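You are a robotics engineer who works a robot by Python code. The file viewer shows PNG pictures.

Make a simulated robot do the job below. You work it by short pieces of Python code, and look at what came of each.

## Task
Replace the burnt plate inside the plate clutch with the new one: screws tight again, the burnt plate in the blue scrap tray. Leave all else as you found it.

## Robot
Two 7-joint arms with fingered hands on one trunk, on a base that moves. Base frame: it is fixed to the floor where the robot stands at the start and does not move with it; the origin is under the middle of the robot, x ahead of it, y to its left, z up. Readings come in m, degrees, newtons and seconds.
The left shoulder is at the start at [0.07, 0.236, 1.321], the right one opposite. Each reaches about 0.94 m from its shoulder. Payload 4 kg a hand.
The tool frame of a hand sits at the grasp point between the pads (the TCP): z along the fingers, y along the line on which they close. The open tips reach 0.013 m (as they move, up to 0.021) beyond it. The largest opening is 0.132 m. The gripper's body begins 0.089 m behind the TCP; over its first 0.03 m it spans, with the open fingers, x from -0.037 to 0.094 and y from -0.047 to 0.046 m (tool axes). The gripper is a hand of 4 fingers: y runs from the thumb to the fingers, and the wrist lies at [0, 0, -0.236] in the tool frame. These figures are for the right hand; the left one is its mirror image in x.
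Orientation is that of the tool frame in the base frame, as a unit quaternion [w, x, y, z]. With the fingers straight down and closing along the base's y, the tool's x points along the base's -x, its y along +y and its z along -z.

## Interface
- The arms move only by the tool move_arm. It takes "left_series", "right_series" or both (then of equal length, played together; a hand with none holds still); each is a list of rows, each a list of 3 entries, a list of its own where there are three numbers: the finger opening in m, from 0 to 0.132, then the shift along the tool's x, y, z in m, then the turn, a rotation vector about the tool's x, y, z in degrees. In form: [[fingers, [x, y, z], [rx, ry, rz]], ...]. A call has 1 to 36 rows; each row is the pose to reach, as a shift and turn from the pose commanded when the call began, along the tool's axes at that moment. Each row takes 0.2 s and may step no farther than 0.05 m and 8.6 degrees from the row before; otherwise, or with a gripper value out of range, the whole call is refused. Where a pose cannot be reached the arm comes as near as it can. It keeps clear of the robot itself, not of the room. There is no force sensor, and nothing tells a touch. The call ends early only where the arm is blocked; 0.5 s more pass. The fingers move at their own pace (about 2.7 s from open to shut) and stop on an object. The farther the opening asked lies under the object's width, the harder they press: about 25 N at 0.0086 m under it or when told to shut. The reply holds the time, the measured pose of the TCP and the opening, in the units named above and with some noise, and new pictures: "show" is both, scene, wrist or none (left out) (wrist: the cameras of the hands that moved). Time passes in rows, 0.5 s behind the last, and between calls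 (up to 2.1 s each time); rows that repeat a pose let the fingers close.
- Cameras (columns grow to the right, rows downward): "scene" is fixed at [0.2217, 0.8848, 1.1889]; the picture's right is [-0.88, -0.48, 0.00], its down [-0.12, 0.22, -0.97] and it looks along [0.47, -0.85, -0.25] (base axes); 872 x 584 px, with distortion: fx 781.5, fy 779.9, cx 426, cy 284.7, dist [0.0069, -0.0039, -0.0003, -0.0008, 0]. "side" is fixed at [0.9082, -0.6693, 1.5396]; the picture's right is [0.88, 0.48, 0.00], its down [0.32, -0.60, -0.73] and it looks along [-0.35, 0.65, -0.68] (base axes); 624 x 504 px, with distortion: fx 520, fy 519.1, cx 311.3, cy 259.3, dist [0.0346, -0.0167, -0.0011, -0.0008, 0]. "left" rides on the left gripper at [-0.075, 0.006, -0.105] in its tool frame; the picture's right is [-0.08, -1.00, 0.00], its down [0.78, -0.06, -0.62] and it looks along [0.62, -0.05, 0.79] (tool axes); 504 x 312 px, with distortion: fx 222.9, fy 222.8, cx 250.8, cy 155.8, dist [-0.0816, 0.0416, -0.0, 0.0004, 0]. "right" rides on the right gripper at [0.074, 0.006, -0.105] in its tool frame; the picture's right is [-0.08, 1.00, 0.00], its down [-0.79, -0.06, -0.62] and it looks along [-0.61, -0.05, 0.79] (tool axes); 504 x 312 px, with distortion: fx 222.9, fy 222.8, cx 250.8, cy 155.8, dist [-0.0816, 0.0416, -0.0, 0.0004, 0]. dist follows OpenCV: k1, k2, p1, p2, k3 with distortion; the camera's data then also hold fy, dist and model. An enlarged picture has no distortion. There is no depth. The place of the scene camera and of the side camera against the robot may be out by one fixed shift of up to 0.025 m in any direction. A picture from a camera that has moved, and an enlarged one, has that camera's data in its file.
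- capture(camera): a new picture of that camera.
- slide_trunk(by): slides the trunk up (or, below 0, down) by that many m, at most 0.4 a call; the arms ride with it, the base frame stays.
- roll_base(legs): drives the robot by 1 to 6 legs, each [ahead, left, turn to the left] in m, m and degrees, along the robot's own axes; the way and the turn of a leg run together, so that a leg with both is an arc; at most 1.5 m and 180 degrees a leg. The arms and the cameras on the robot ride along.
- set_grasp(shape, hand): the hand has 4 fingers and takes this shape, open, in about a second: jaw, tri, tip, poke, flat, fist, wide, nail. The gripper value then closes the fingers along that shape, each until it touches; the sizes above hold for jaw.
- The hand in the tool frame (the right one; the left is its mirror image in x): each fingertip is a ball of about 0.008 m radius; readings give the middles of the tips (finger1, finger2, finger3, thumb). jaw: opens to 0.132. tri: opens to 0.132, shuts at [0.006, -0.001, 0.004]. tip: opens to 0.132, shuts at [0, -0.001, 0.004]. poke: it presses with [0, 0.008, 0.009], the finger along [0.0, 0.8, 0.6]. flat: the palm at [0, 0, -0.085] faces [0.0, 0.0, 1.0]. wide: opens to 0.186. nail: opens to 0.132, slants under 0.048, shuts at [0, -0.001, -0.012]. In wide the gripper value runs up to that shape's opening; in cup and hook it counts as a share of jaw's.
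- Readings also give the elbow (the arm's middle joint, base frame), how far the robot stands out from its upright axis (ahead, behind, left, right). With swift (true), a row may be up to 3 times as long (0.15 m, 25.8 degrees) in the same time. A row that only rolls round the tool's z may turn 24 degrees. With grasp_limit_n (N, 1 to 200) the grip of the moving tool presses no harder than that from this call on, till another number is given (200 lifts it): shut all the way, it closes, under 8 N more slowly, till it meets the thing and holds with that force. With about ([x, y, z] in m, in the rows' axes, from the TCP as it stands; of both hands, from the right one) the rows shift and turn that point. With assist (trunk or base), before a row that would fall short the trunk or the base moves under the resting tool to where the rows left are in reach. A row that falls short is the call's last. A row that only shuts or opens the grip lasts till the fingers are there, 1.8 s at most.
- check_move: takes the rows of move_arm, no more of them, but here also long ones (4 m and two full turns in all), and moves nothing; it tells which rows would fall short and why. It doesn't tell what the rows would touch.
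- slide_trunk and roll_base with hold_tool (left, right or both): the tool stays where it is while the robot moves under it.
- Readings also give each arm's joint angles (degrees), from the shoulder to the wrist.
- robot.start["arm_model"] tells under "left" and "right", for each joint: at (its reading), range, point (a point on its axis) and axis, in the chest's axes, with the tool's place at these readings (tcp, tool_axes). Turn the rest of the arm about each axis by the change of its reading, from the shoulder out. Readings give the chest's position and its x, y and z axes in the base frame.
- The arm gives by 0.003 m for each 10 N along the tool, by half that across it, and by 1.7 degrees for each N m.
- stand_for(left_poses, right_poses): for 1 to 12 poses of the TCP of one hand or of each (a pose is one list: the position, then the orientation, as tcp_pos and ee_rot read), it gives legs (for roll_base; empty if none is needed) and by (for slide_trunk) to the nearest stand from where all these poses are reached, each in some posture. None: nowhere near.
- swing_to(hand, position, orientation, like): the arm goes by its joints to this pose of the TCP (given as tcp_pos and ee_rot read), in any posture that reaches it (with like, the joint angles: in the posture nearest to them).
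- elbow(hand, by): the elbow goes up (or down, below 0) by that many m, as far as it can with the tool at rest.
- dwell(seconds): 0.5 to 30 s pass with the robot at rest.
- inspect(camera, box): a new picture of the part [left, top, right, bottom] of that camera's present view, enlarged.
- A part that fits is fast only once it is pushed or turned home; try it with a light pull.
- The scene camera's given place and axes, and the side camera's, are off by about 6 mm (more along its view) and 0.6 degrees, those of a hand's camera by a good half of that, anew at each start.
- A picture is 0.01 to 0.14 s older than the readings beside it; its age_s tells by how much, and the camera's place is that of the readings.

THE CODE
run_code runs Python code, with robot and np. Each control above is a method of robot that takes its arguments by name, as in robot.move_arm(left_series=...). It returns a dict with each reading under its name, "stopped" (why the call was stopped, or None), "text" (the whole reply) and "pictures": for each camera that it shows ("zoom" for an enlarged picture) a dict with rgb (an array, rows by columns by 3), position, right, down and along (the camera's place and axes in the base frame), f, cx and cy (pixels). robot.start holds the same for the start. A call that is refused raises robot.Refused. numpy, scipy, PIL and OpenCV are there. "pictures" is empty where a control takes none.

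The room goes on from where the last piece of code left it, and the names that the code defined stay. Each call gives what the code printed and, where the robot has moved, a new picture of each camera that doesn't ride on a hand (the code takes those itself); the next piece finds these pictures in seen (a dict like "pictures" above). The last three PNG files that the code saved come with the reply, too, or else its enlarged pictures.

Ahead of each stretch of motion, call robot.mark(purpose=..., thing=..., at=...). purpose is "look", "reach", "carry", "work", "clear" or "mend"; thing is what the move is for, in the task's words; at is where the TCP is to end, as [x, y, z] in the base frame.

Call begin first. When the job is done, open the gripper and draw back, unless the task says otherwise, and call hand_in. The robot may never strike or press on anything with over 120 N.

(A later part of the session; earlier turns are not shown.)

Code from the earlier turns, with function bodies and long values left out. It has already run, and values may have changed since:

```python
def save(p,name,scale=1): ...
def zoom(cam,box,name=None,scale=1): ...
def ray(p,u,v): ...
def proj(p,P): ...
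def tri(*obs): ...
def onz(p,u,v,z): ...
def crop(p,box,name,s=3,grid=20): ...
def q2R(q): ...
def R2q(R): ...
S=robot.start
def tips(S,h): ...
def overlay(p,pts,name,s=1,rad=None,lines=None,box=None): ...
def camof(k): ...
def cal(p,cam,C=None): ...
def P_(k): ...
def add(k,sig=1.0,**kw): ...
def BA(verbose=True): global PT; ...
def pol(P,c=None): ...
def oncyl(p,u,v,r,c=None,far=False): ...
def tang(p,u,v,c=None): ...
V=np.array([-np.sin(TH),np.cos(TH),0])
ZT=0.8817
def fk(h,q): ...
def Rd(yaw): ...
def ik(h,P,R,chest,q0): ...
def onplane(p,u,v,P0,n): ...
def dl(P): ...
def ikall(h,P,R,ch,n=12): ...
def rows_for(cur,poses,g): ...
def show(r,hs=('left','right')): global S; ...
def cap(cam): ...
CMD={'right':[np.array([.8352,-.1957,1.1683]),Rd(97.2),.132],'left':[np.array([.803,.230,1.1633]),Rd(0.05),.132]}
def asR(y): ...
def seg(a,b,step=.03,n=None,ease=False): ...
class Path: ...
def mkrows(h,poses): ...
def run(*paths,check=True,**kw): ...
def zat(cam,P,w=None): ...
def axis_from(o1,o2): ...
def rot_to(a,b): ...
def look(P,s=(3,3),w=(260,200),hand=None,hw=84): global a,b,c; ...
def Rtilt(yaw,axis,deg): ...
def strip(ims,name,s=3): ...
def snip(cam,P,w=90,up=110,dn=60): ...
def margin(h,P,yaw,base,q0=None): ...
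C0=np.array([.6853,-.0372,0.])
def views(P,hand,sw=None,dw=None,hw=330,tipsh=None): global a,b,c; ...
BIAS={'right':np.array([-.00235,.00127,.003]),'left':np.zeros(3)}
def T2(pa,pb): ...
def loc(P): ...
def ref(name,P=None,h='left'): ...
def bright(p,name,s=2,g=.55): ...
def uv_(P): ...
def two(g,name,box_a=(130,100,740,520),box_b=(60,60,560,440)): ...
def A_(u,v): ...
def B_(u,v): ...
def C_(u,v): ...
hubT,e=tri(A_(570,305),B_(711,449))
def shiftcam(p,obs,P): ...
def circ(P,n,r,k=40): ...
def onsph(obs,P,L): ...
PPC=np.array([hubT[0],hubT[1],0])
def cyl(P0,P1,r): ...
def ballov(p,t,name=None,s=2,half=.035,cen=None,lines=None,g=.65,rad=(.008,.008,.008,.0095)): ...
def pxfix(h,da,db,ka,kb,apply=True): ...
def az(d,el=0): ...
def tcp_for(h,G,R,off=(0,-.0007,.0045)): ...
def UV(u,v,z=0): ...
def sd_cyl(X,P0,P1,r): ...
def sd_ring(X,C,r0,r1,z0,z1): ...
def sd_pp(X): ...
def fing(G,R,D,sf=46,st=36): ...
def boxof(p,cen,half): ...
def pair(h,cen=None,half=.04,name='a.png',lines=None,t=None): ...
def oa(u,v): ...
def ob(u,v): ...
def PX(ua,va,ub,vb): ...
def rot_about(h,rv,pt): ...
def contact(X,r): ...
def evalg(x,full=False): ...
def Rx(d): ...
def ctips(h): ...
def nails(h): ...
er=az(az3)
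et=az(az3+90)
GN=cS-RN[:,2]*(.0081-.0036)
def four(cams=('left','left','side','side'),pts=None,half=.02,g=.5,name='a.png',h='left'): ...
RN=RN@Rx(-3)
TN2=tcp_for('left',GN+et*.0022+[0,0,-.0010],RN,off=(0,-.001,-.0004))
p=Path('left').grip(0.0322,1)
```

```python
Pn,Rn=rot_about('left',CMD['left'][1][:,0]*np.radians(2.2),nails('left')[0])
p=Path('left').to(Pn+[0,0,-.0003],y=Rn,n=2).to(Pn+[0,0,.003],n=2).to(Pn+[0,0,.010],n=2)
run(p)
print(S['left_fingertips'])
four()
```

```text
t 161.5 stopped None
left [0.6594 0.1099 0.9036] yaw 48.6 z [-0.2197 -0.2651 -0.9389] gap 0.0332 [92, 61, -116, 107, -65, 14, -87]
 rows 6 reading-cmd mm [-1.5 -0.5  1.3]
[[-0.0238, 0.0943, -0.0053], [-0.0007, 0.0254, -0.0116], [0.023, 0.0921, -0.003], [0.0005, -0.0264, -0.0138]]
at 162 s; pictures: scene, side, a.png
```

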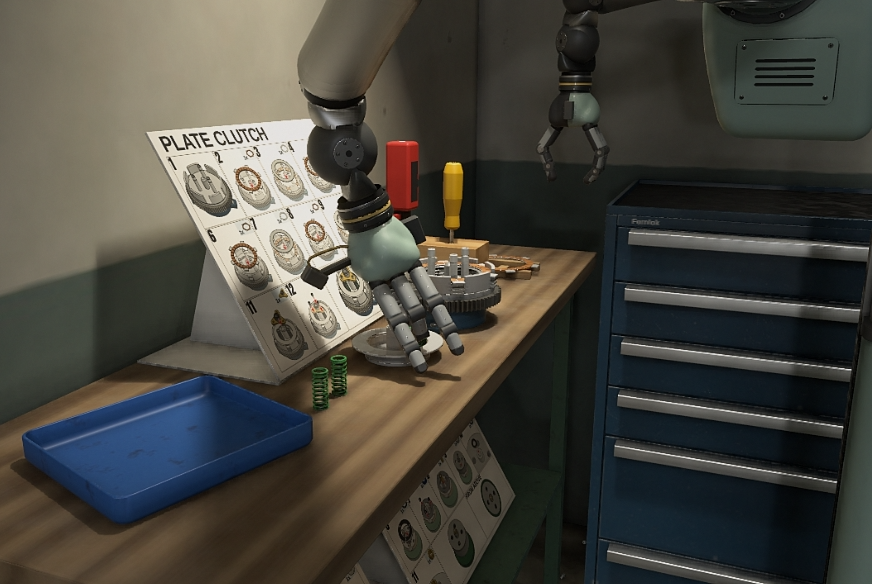

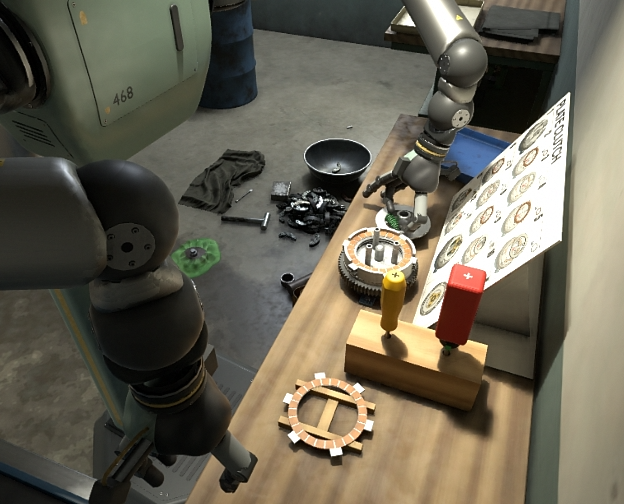

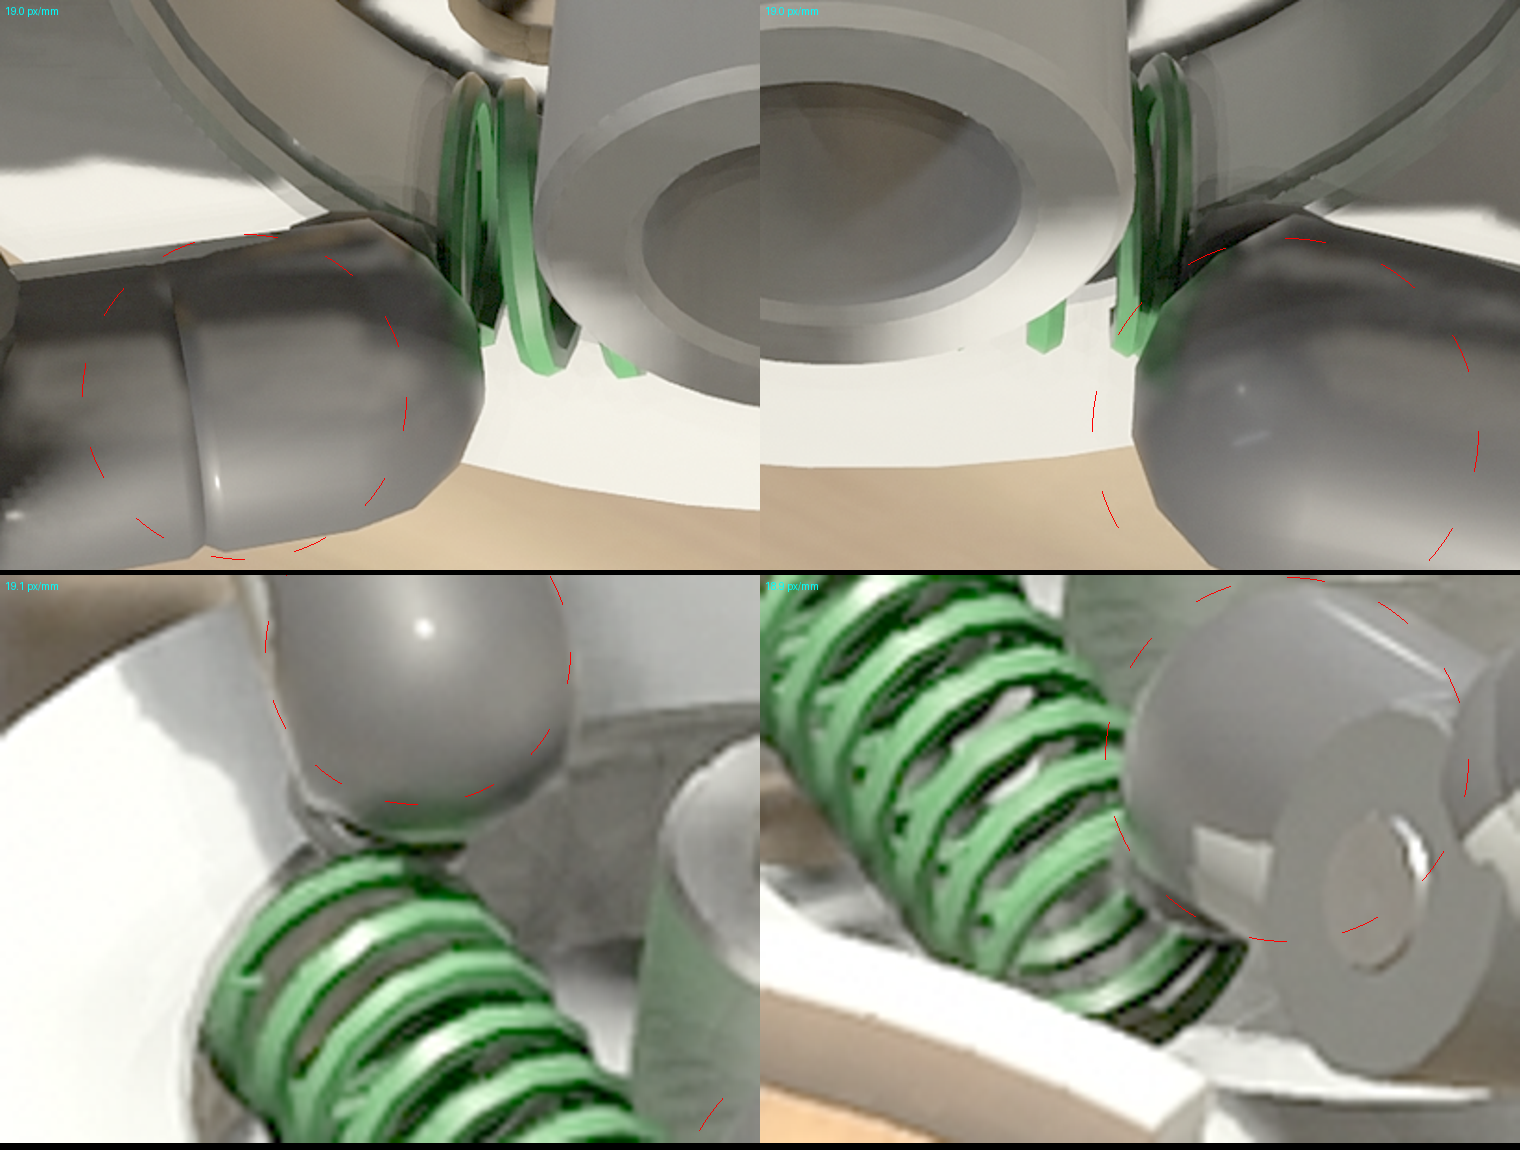

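```python
P0=CMD['left'][0].copy()
Rl=Rd(95)@Rx(.7)
Pl=UV(.655,.128);Pl[2]=P0[2]-.0108;Pl[:2]-=BIAS['left'][:2]
p=Path('left').curve([P0+[-.004,0,.05],Pl+[0,-.005,.065]],Pl+[0,0,.002],y=Rl,step=.018,rot=(.2,.85),v0=.4,v1=.25)
p.to(Pl,n=1)
print(len(p.p),[tuple(np.round(e[0],3).tolist()) for e in p.p])
robot.mark(purpose='mend',thing='third spring, laid on the bench',at=Pl.tolist())
run(p)
print(S['left_fingertips'])
pair('left',cen=UV(.655,.128,ZT+.01),half=.04)
```

```text
12 [(0.66, 0.111, 0.91), (0.658, 0.115, 0.92), (0.655, 0.125, 0.931), (0.652, 0.139, 0.938), (0.648, 0.156, 0.94), (0.644, 0.174, 0.938), (0.64, 0.189, 0.931), (0.638, 0.2, 0.92), (0.637, 0.207, 0.909), (0.637, 0.21, 0.899), (0.636, 0.21, 0.894), (0.636, 0.21, 0.892)]
t 164.2 stopped None
left [0.6344 0.2112 0.8937] yaw 94.8 z [ 0.0098  0.0018 -1.    ] gap 0.0332 [94, 75, -118, 119, -68, -11, -44]
 rows 12 reading-cmd mm [-2.1  0.9  2.2]
[[-0.0238, 0.0943, -0.0053], [-0.0007, 0.0254, -0.0116], [0.023, 0.0921, -0.003], [0.0005, -0.0264, -0.0138]]
at 164 s; pictures: scene, side, a.png
```

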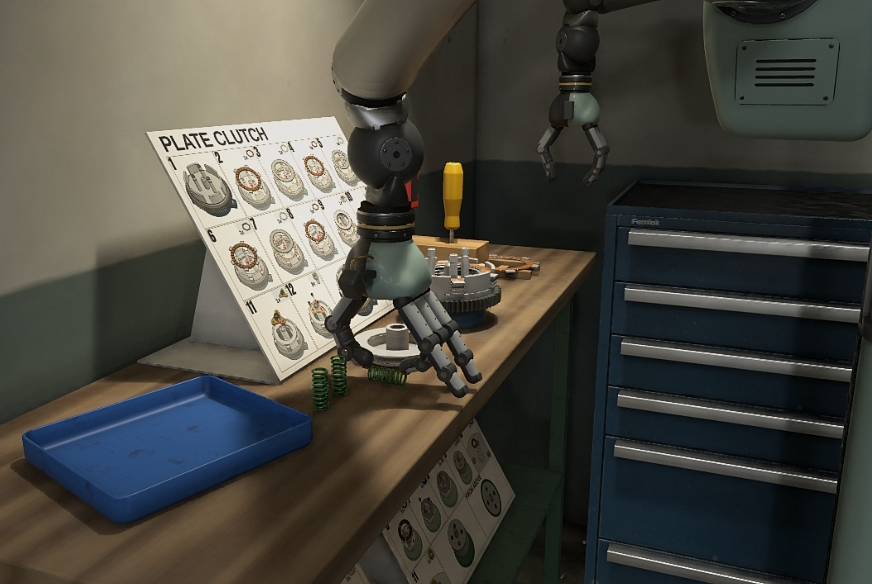

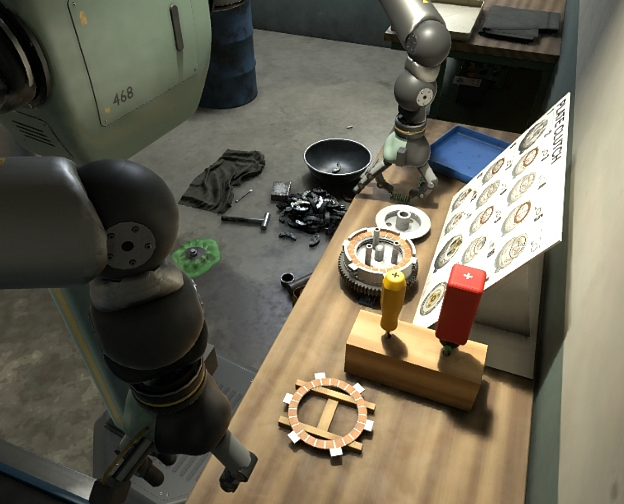

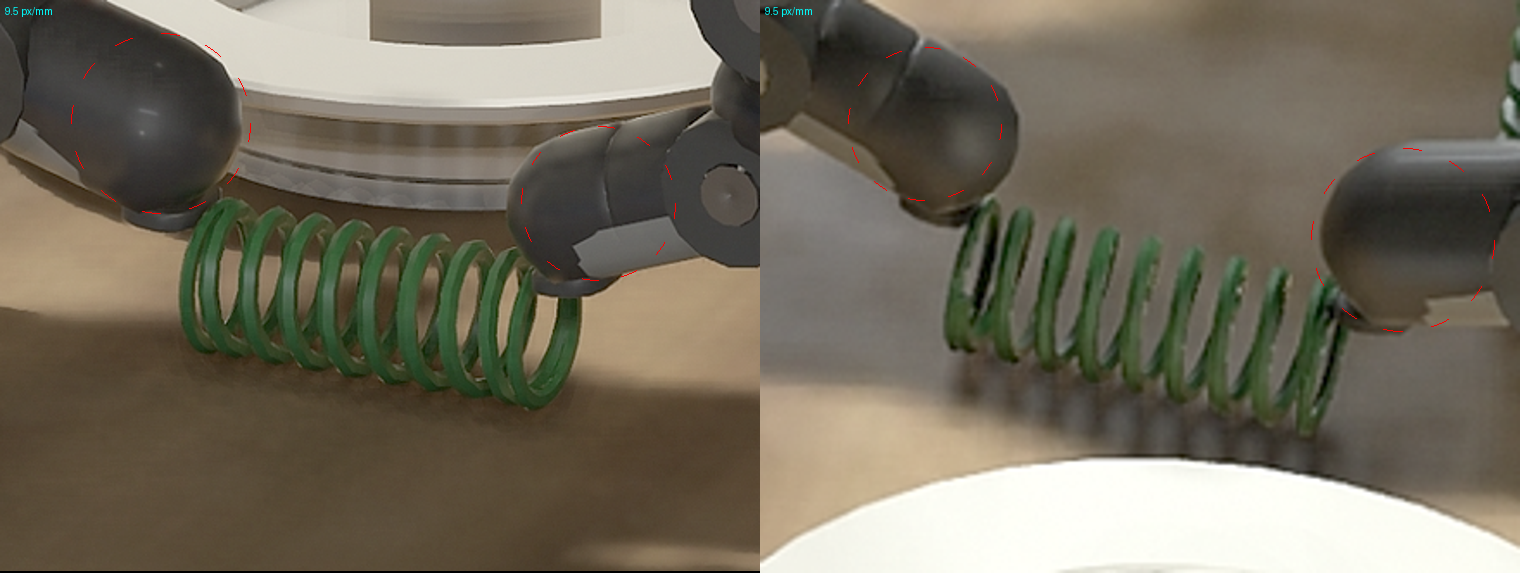

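```python
e1=PX(213,275,1325,358);e2=PX(545,330,972,275)
dz=min(e1[2],e2[2])-ZT-.0081;print(dz)
p=Path('left').by([0,0,-max(0,min(dz,.003))-.0003],n=1).grip(0.042,1)
p.by([0,0,.006],n=1).by([0,0,.022],n=1)
run(p)
pair('left',cen=UV(.655,.128,ZT+.01),half=.05)
```

```text
[0.6544 0.2093 0.8895] err 0.15
[0.616  0.2055 0.8894] err 0.13
-0.00038906986931275603
t 166.3 stopped None
left [0.6345 0.2116 0.92  ] yaw 94.8 z [ 0.0098  0.0018 -1.    ] gap 0.0414 [97, 76, -116, 121, -72, -9, -42]
 rows 4 reading-cmd mm [-2.   1.3  0.8]
at 166 s; pictures: scene, side, a.png
```

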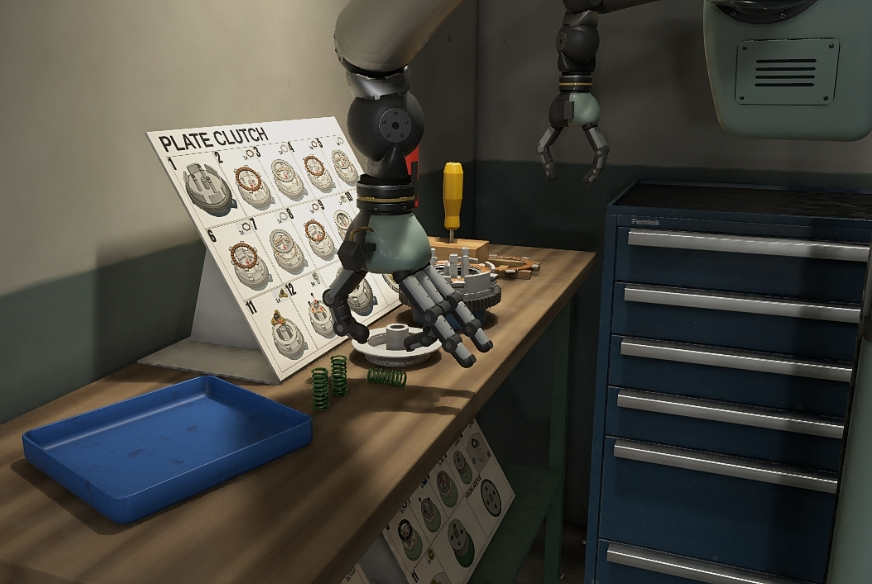

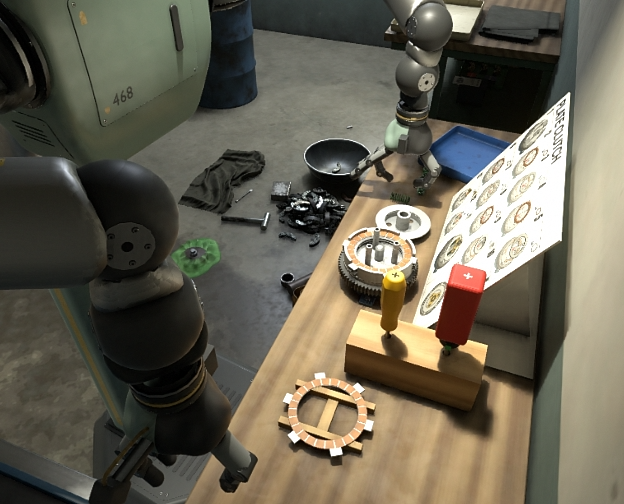

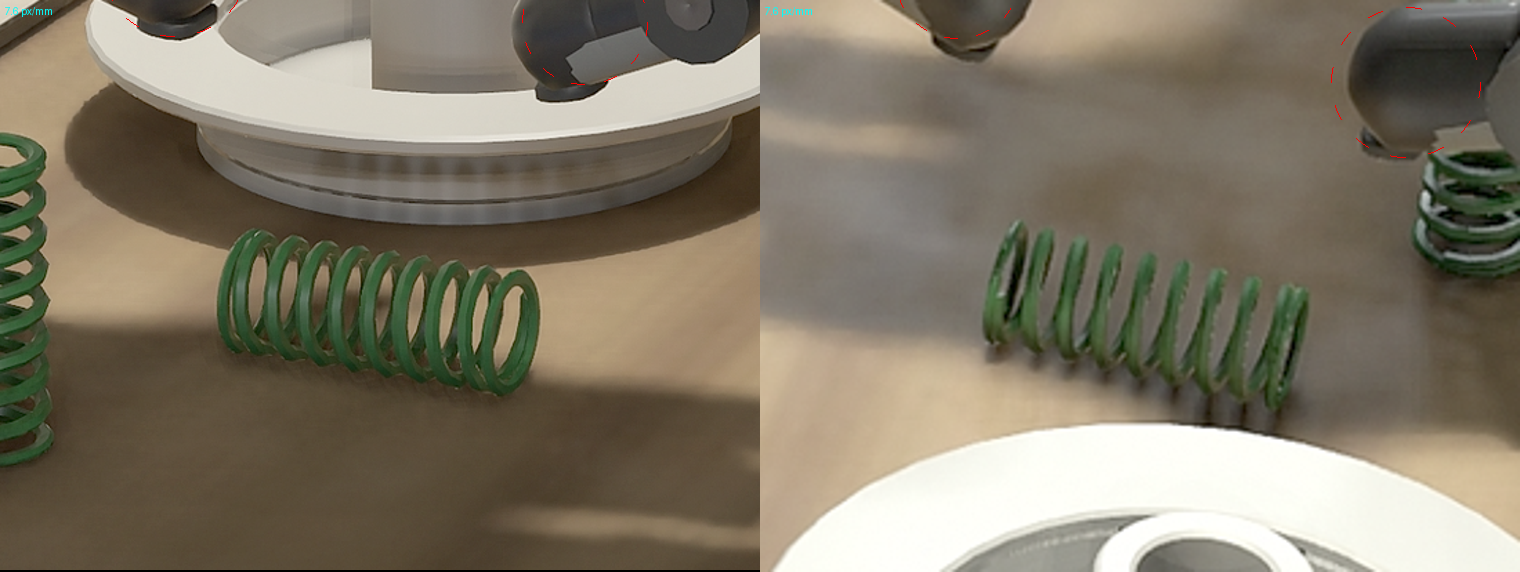

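```python
def plate(C,a0,zt,ztab=None,ri=.0428):
    C=np.array([C[0],C[1],0]);ztab=zt-.0006 if ztab is None else ztab
    L=[circ(C+[0,0,zt],[0,0,1],.055,80),circ(C+[0,0,zt],[0,0,1],ri,80)]
    for k in range(6):
        e=az(a0+60*k);t=az(a0+60*k+90);L.append(np.array([C+e*r+t*s+[0,0,ztab] for r,s in((.0545,-.00775),(.065,-.00775),(.065,.00775),(.0545,.00775))]))
    return L
P=C0+[0,0,.947]
b=zat('side',P);a=zat('scene',P)
L=plate(C0,7.15,.9495)+[circ(C0+[0,0,.9461],[0,0,1],.040,80)]
overlay(b,[],'b.png',2.4,lines=L);overlay(a,[],'a.png',1.7,lines=L)
q=zat('side',PPC+[0,0,.9]);overlay(q,[],'c.png',2,lines=[circ(PPC+[0,0,ZT+.0172],[0,0,1],.036),circ(hubT,[0,0,1],.0134),circ(PPC+[0,0,ZT+.0172],[0,0,1],.055)])
```

```text
at 166 s; pictures: b.png, a.png, c.png
```

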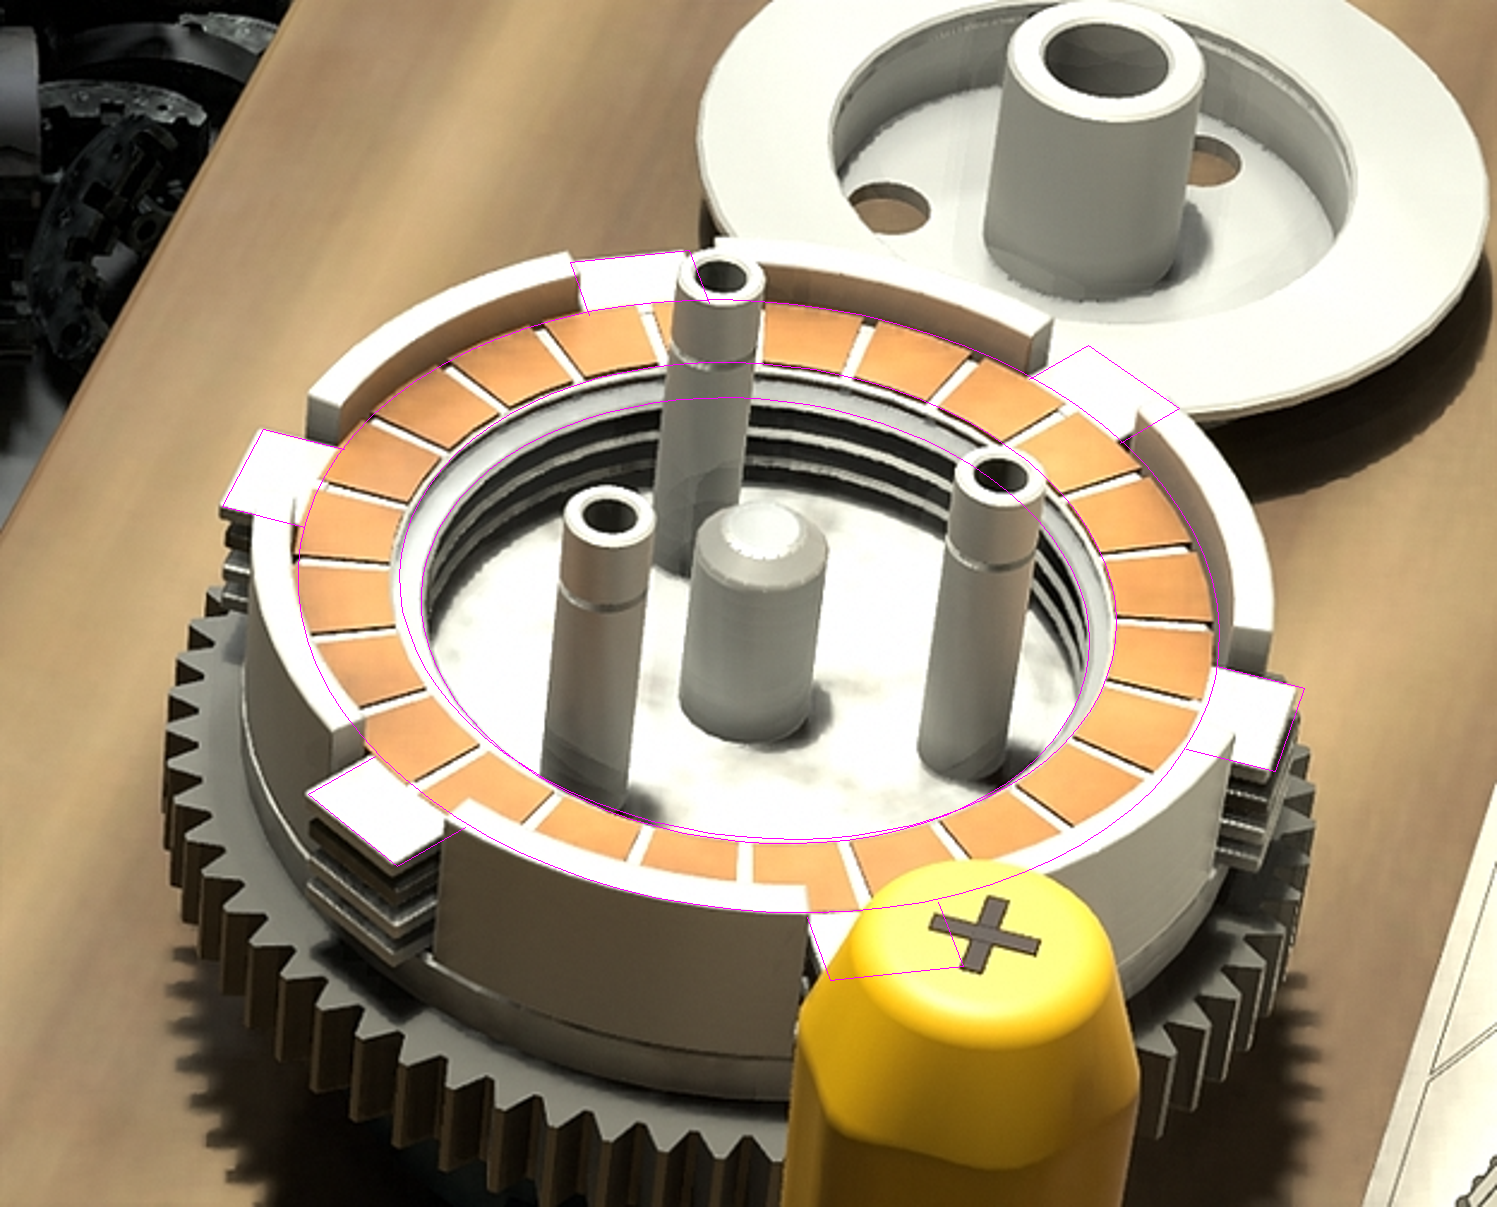

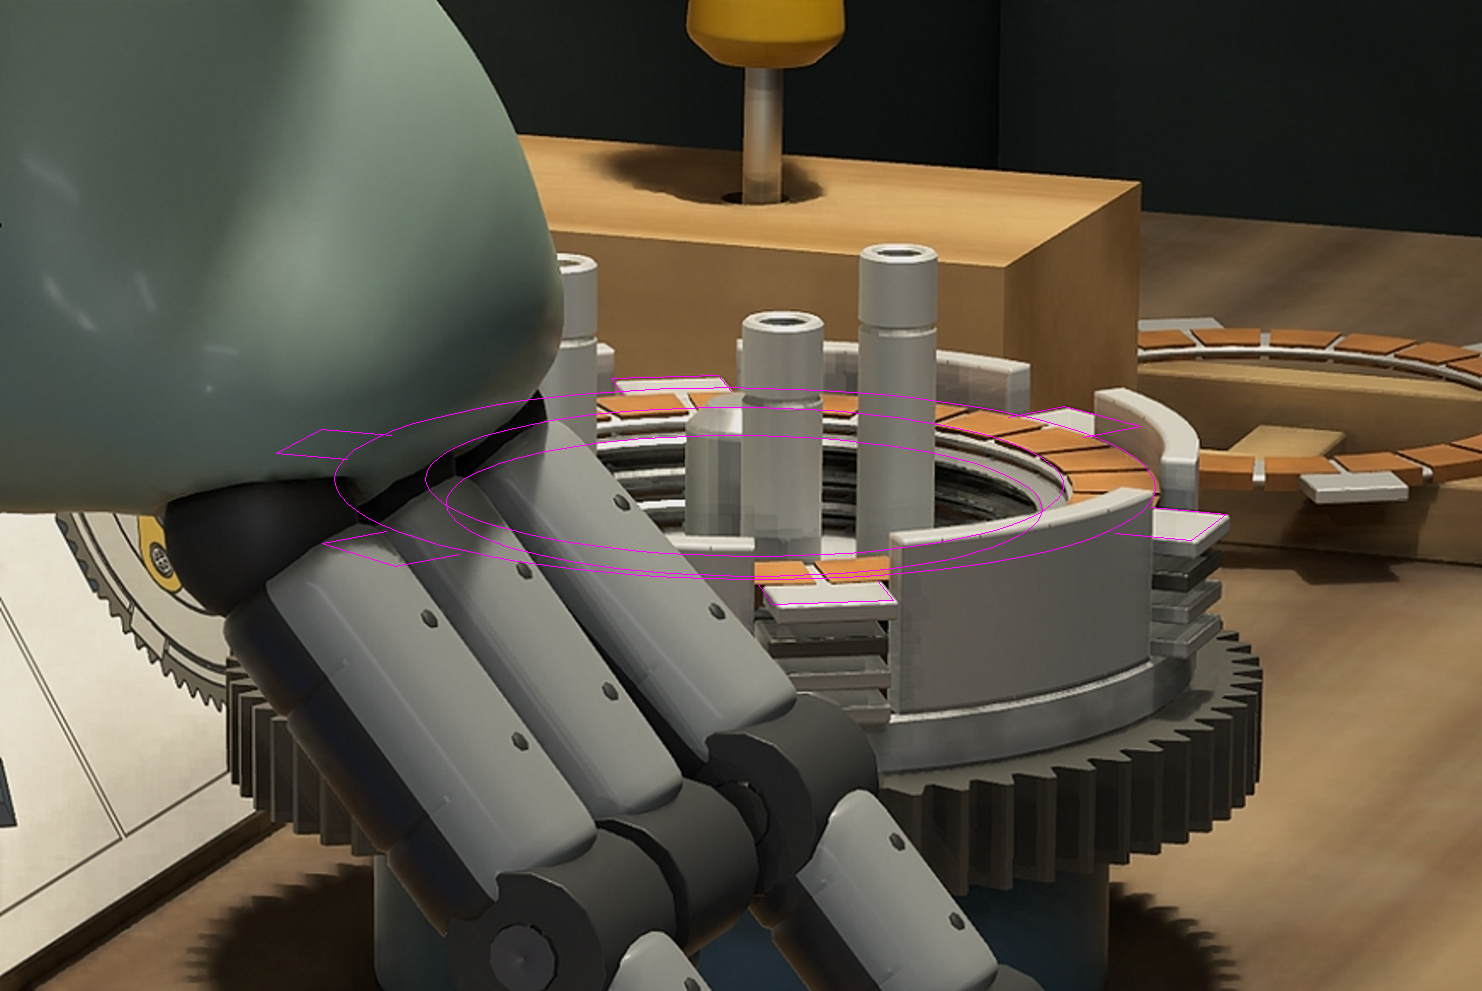

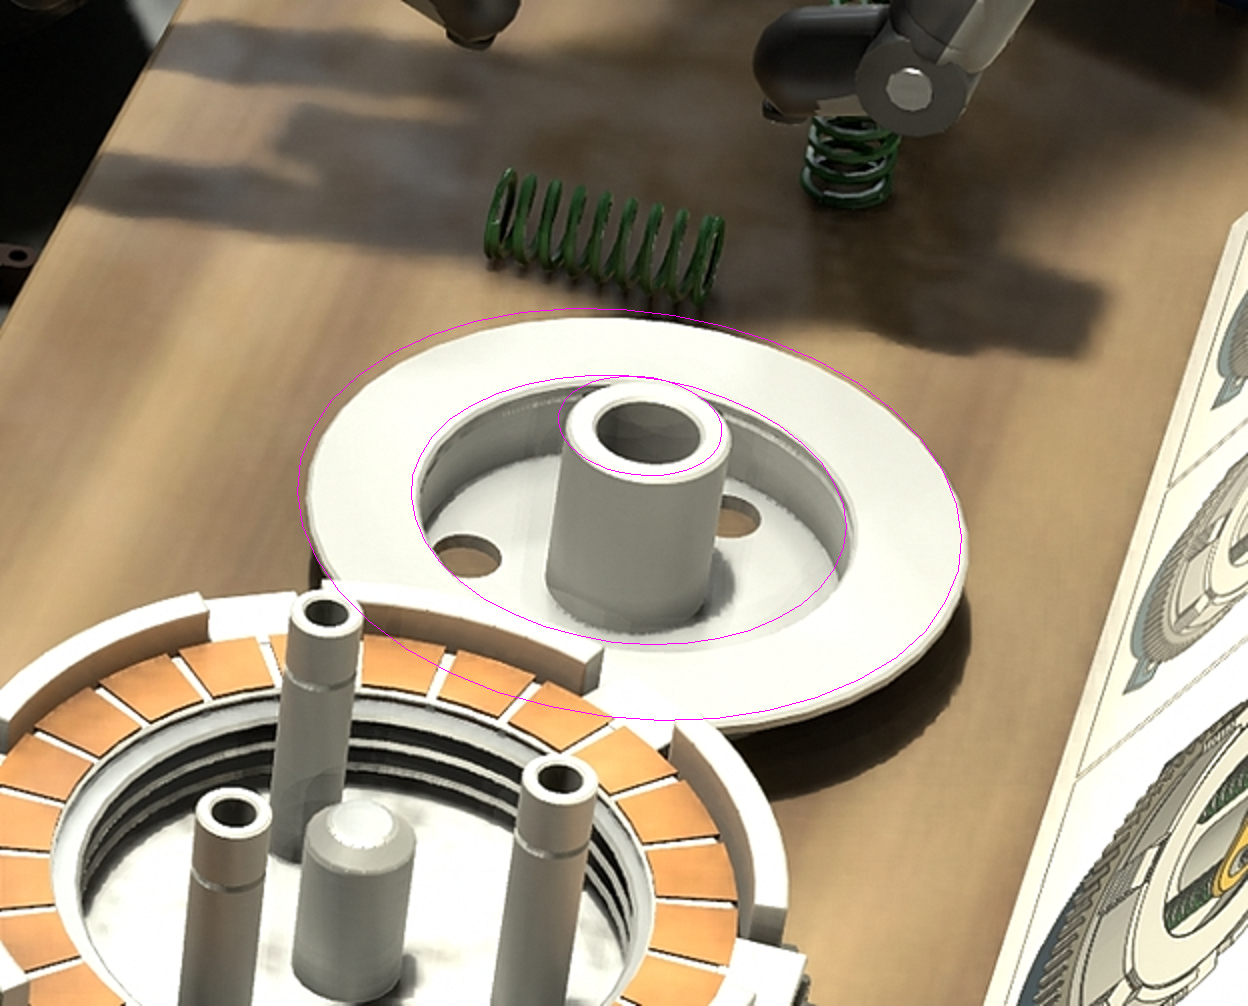

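```python
hubT=onz(q,649/2-.25,429/2-.25,.9159);PPC=np.array([hubT[0],hubT[1],0]);print(PPC,[np.degrees(np.arctan2(*(onz(q,u/2,v/2,ZT+.0025)-PPC)[1::-1])) for u,v in((466,556),(726,516))])
BIAS['left']=np.array([-.0022,-.0018,.0018])
RW=Rd(97.15)
TW=tcp_for('left',C0+[-.0003,0,.9473],RW,off=(0,-.0003,.005))
robot.mark(purpose='reach',thing='top friction plate',at=TW.tolist())
P0=CMD['left'][0]
p=Path('left').curve([P0+[0,0,.06]],np.array([0.665,0.09,1.0]),y=RW,g=0.09,step=.028,v1=.6)
run(p)
r=robot.set_grasp(shape='wide',hand='left');CMD['left'][2]=0.186
P0=CMD['left'][0]
p=Path('left').curve([TW+[0,.01,.075],TW+[0,0,.05]],TW+[0,0,.012],g=0.141,step=.022,v1=.5)
# fingers narrow early
for i,e in enumerate(p.p): p.p[i]=(e[0],e[1],max(.141,.186-.012*(i+1))) if isinstance(e,tuple) else [e[0],e[1],max(.141,.186-.012*(i+1))]
p.to(TW,n=2)
print([tuple(np.round(np.r_[e[0],e[2]],3).tolist()) for e in p.p])
run(p,grasp_limit_n=4);print(S['left_fingertips'])
t=ctips('left');four(('scene','scene','side','side'),pts=t[[3,1]],half=.022,g=.7)
```

```text
[0.6724 0.124  0.    ] [np.float64(-164.08970559170663), np.float64(69.36517002791356)]
t 168.5 stopped None
left [0.6626 0.0905 1.0013] yaw 96.8 z [-0.0056 -0.0003 -1.    ] gap 0.0885 [113, 56, -120, 128, -74, 4, -14]
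 rows 8 reading-cmd mm [-2.4  0.5  1.3]
[(0.667, 0.081, 1.002, 0.174), (0.669, 0.069, 1.004, 0.162), (0.672, 0.053, 1.007, 0.15), (0.675, 0.034, 1.009, 0.141), (0.679, 0.014, 1.01, 0.141), (0.682, -0.005, 1.008, 0.141), (0.685, -0.023, 1.001, 0.141), (0.687, -0.032, 0.987, 0.141), (0.687, -0.035, 0.973, 0.141), (0.687, -0.035, 0.962, 0.141), (0.687, -0.035, 0.956, 0.141), (0.687, -0.035, 0.95, 0.141)]
t 172.3 stopped None
left [ 0.6847 -0.0358  0.9514] yaw 96.8 z [-0.0071  0.001  -1.    ] gap 0.1406 [102, 33, -116, 119, -68, 0, 1]
 rows 12 reading-cmd mm [-2.2 -0.4  0.9]
[[-0.0231, 0.0791, 0.0033], [0.0004, 0.0787, 0.0032], [0.023, 0.0787, 0.003], [0.0002, -0.0802, 0.0008]]
at 172 s; pictures: scene, side, a.png
```

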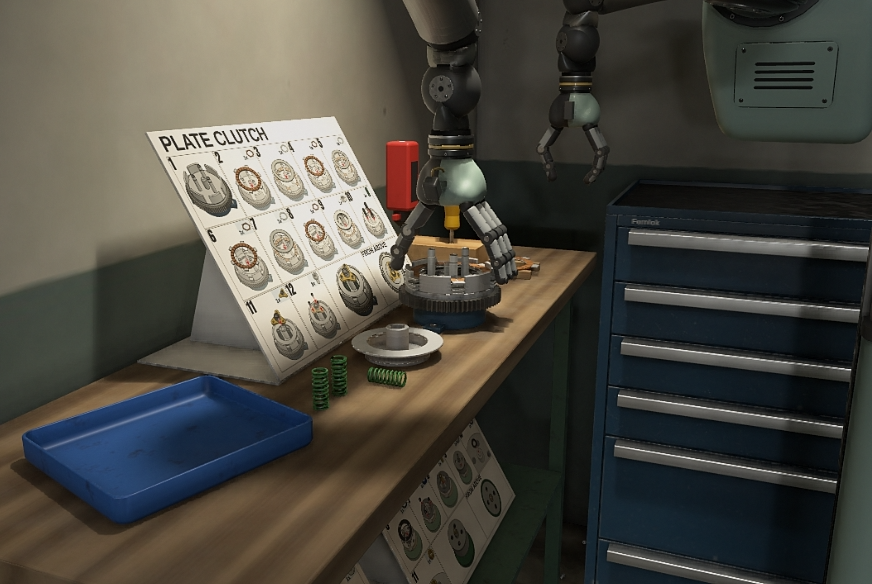

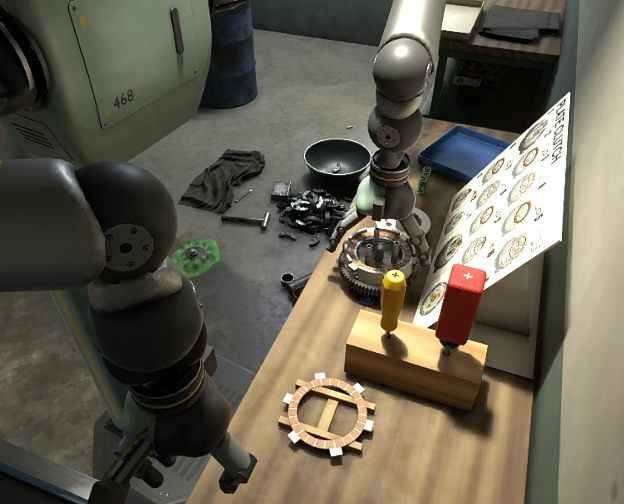

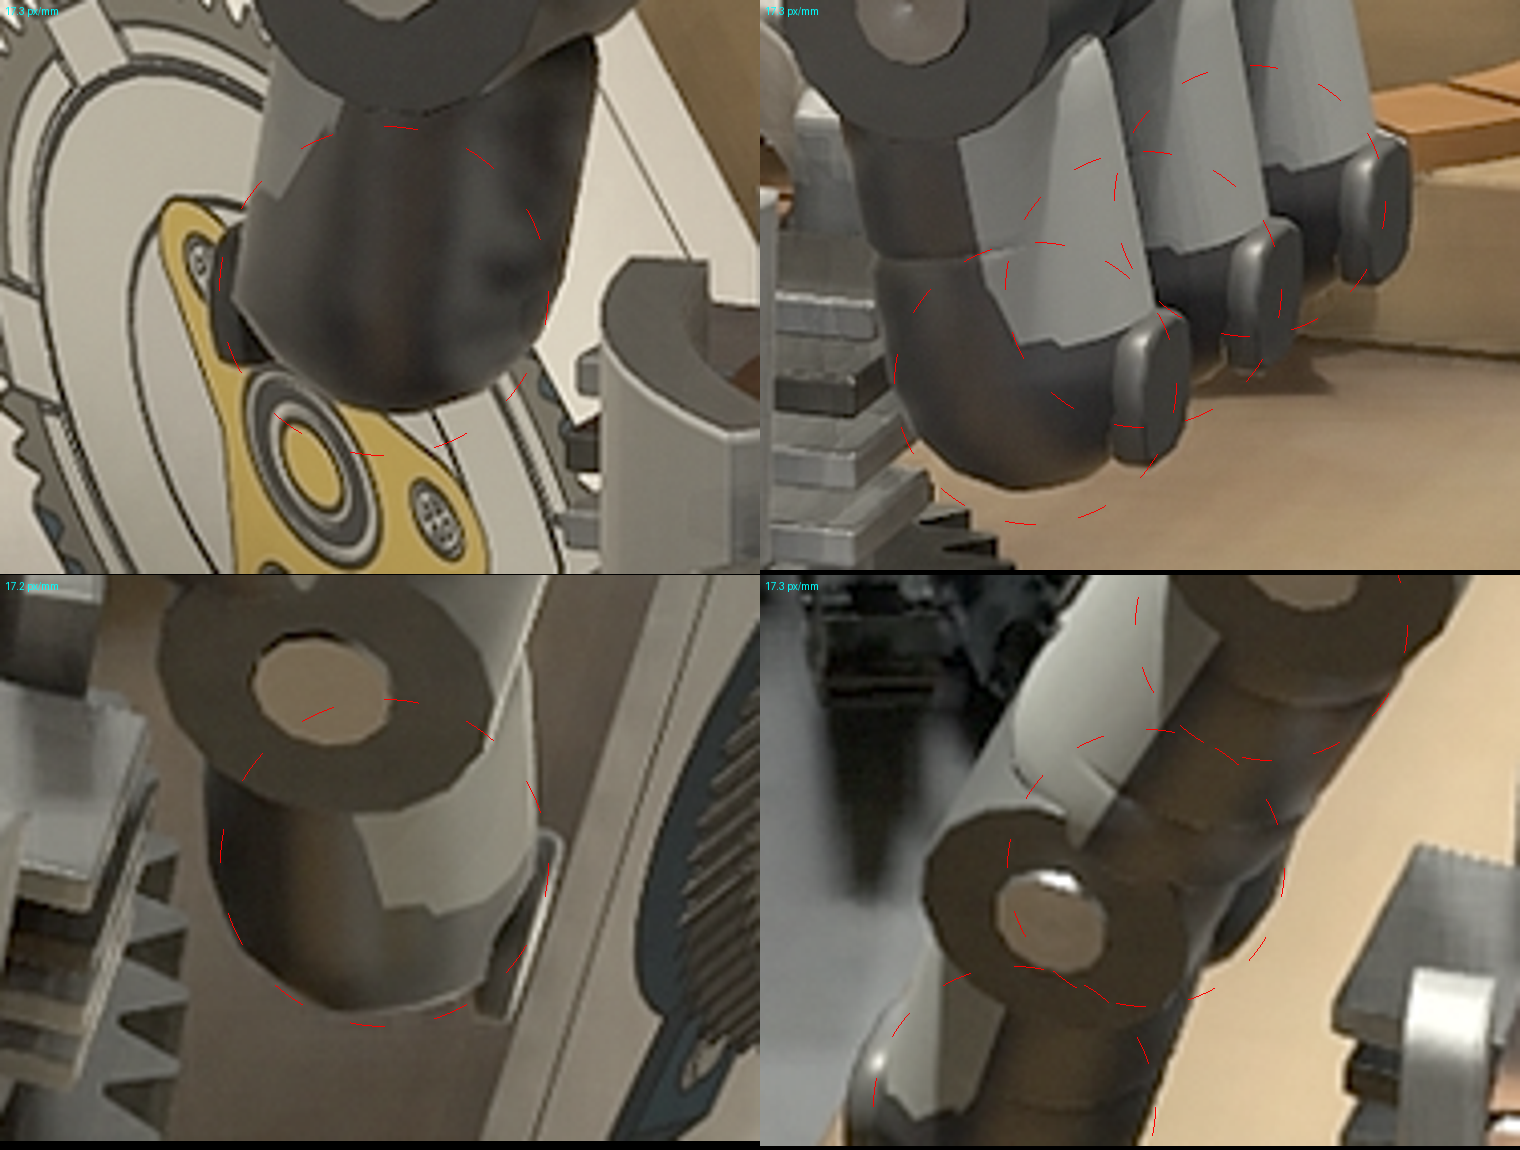

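```python
BIAS['left']=np.array([-.0019,-.0028,.0036]);TH=np.array([0,0,.0016])
TW2=TW+V*.001+[0,0,-.0014]
p=Path('left').to(TW2,g=0.134,n=1).grip(0.126,2)
run(p);print(S['left_fingertips'],ctips('left')[[1,3],2])
t=ctips('left');four(('scene','scene','side','side'),pts=t[[3,1]],half=.022,g=.7)
p=Path('left').by([0,0,.006],n=2)
run(p);print(S['left_fingertips'])
a=zat('scene',C0+[0,0,.95],170);b=zat('side',C0+[0,0,.95],130);bright(a,'b.png',1.7,.7);bright(b,'c.png',2,.7)
```

```text
t 174.5 stopped None
left [ 0.6838 -0.0358  0.949 ] yaw 96.8 z [-0.0042 -0.0017 -1.    ] gap 0.1278 [102, 33, -116, 119, -68, 0, 0]
 rows 3 reading-cmd mm [-3.  -1.4 -0.1]
[[-0.0228, 0.0669, 0.0061], [0.0008, 0.07, 0.0059], [0.0225, 0.0683, 0.0058], [0.0007, -0.0731, 0.0048]] [0.9468 0.9463]
t 175.3 stopped None
left [ 0.6831 -0.0341  0.9583] yaw 96.8 z [-0.0056 -0.0003 -1.    ] gap 0.1275 [103, 33, -115, 119, -69, 1, 1]
 rows 2 reading-cmd mm [-3.7  0.3  3.2]
[[-0.0229, 0.0668, 0.0061], [0.0008, 0.07, 0.0059], [0.0231, 0.067, 0.0065], [-0.0001, -0.0704, 0.0057]]
at 175 s; pictures: scene, side, a.png, b.png, c.png
```

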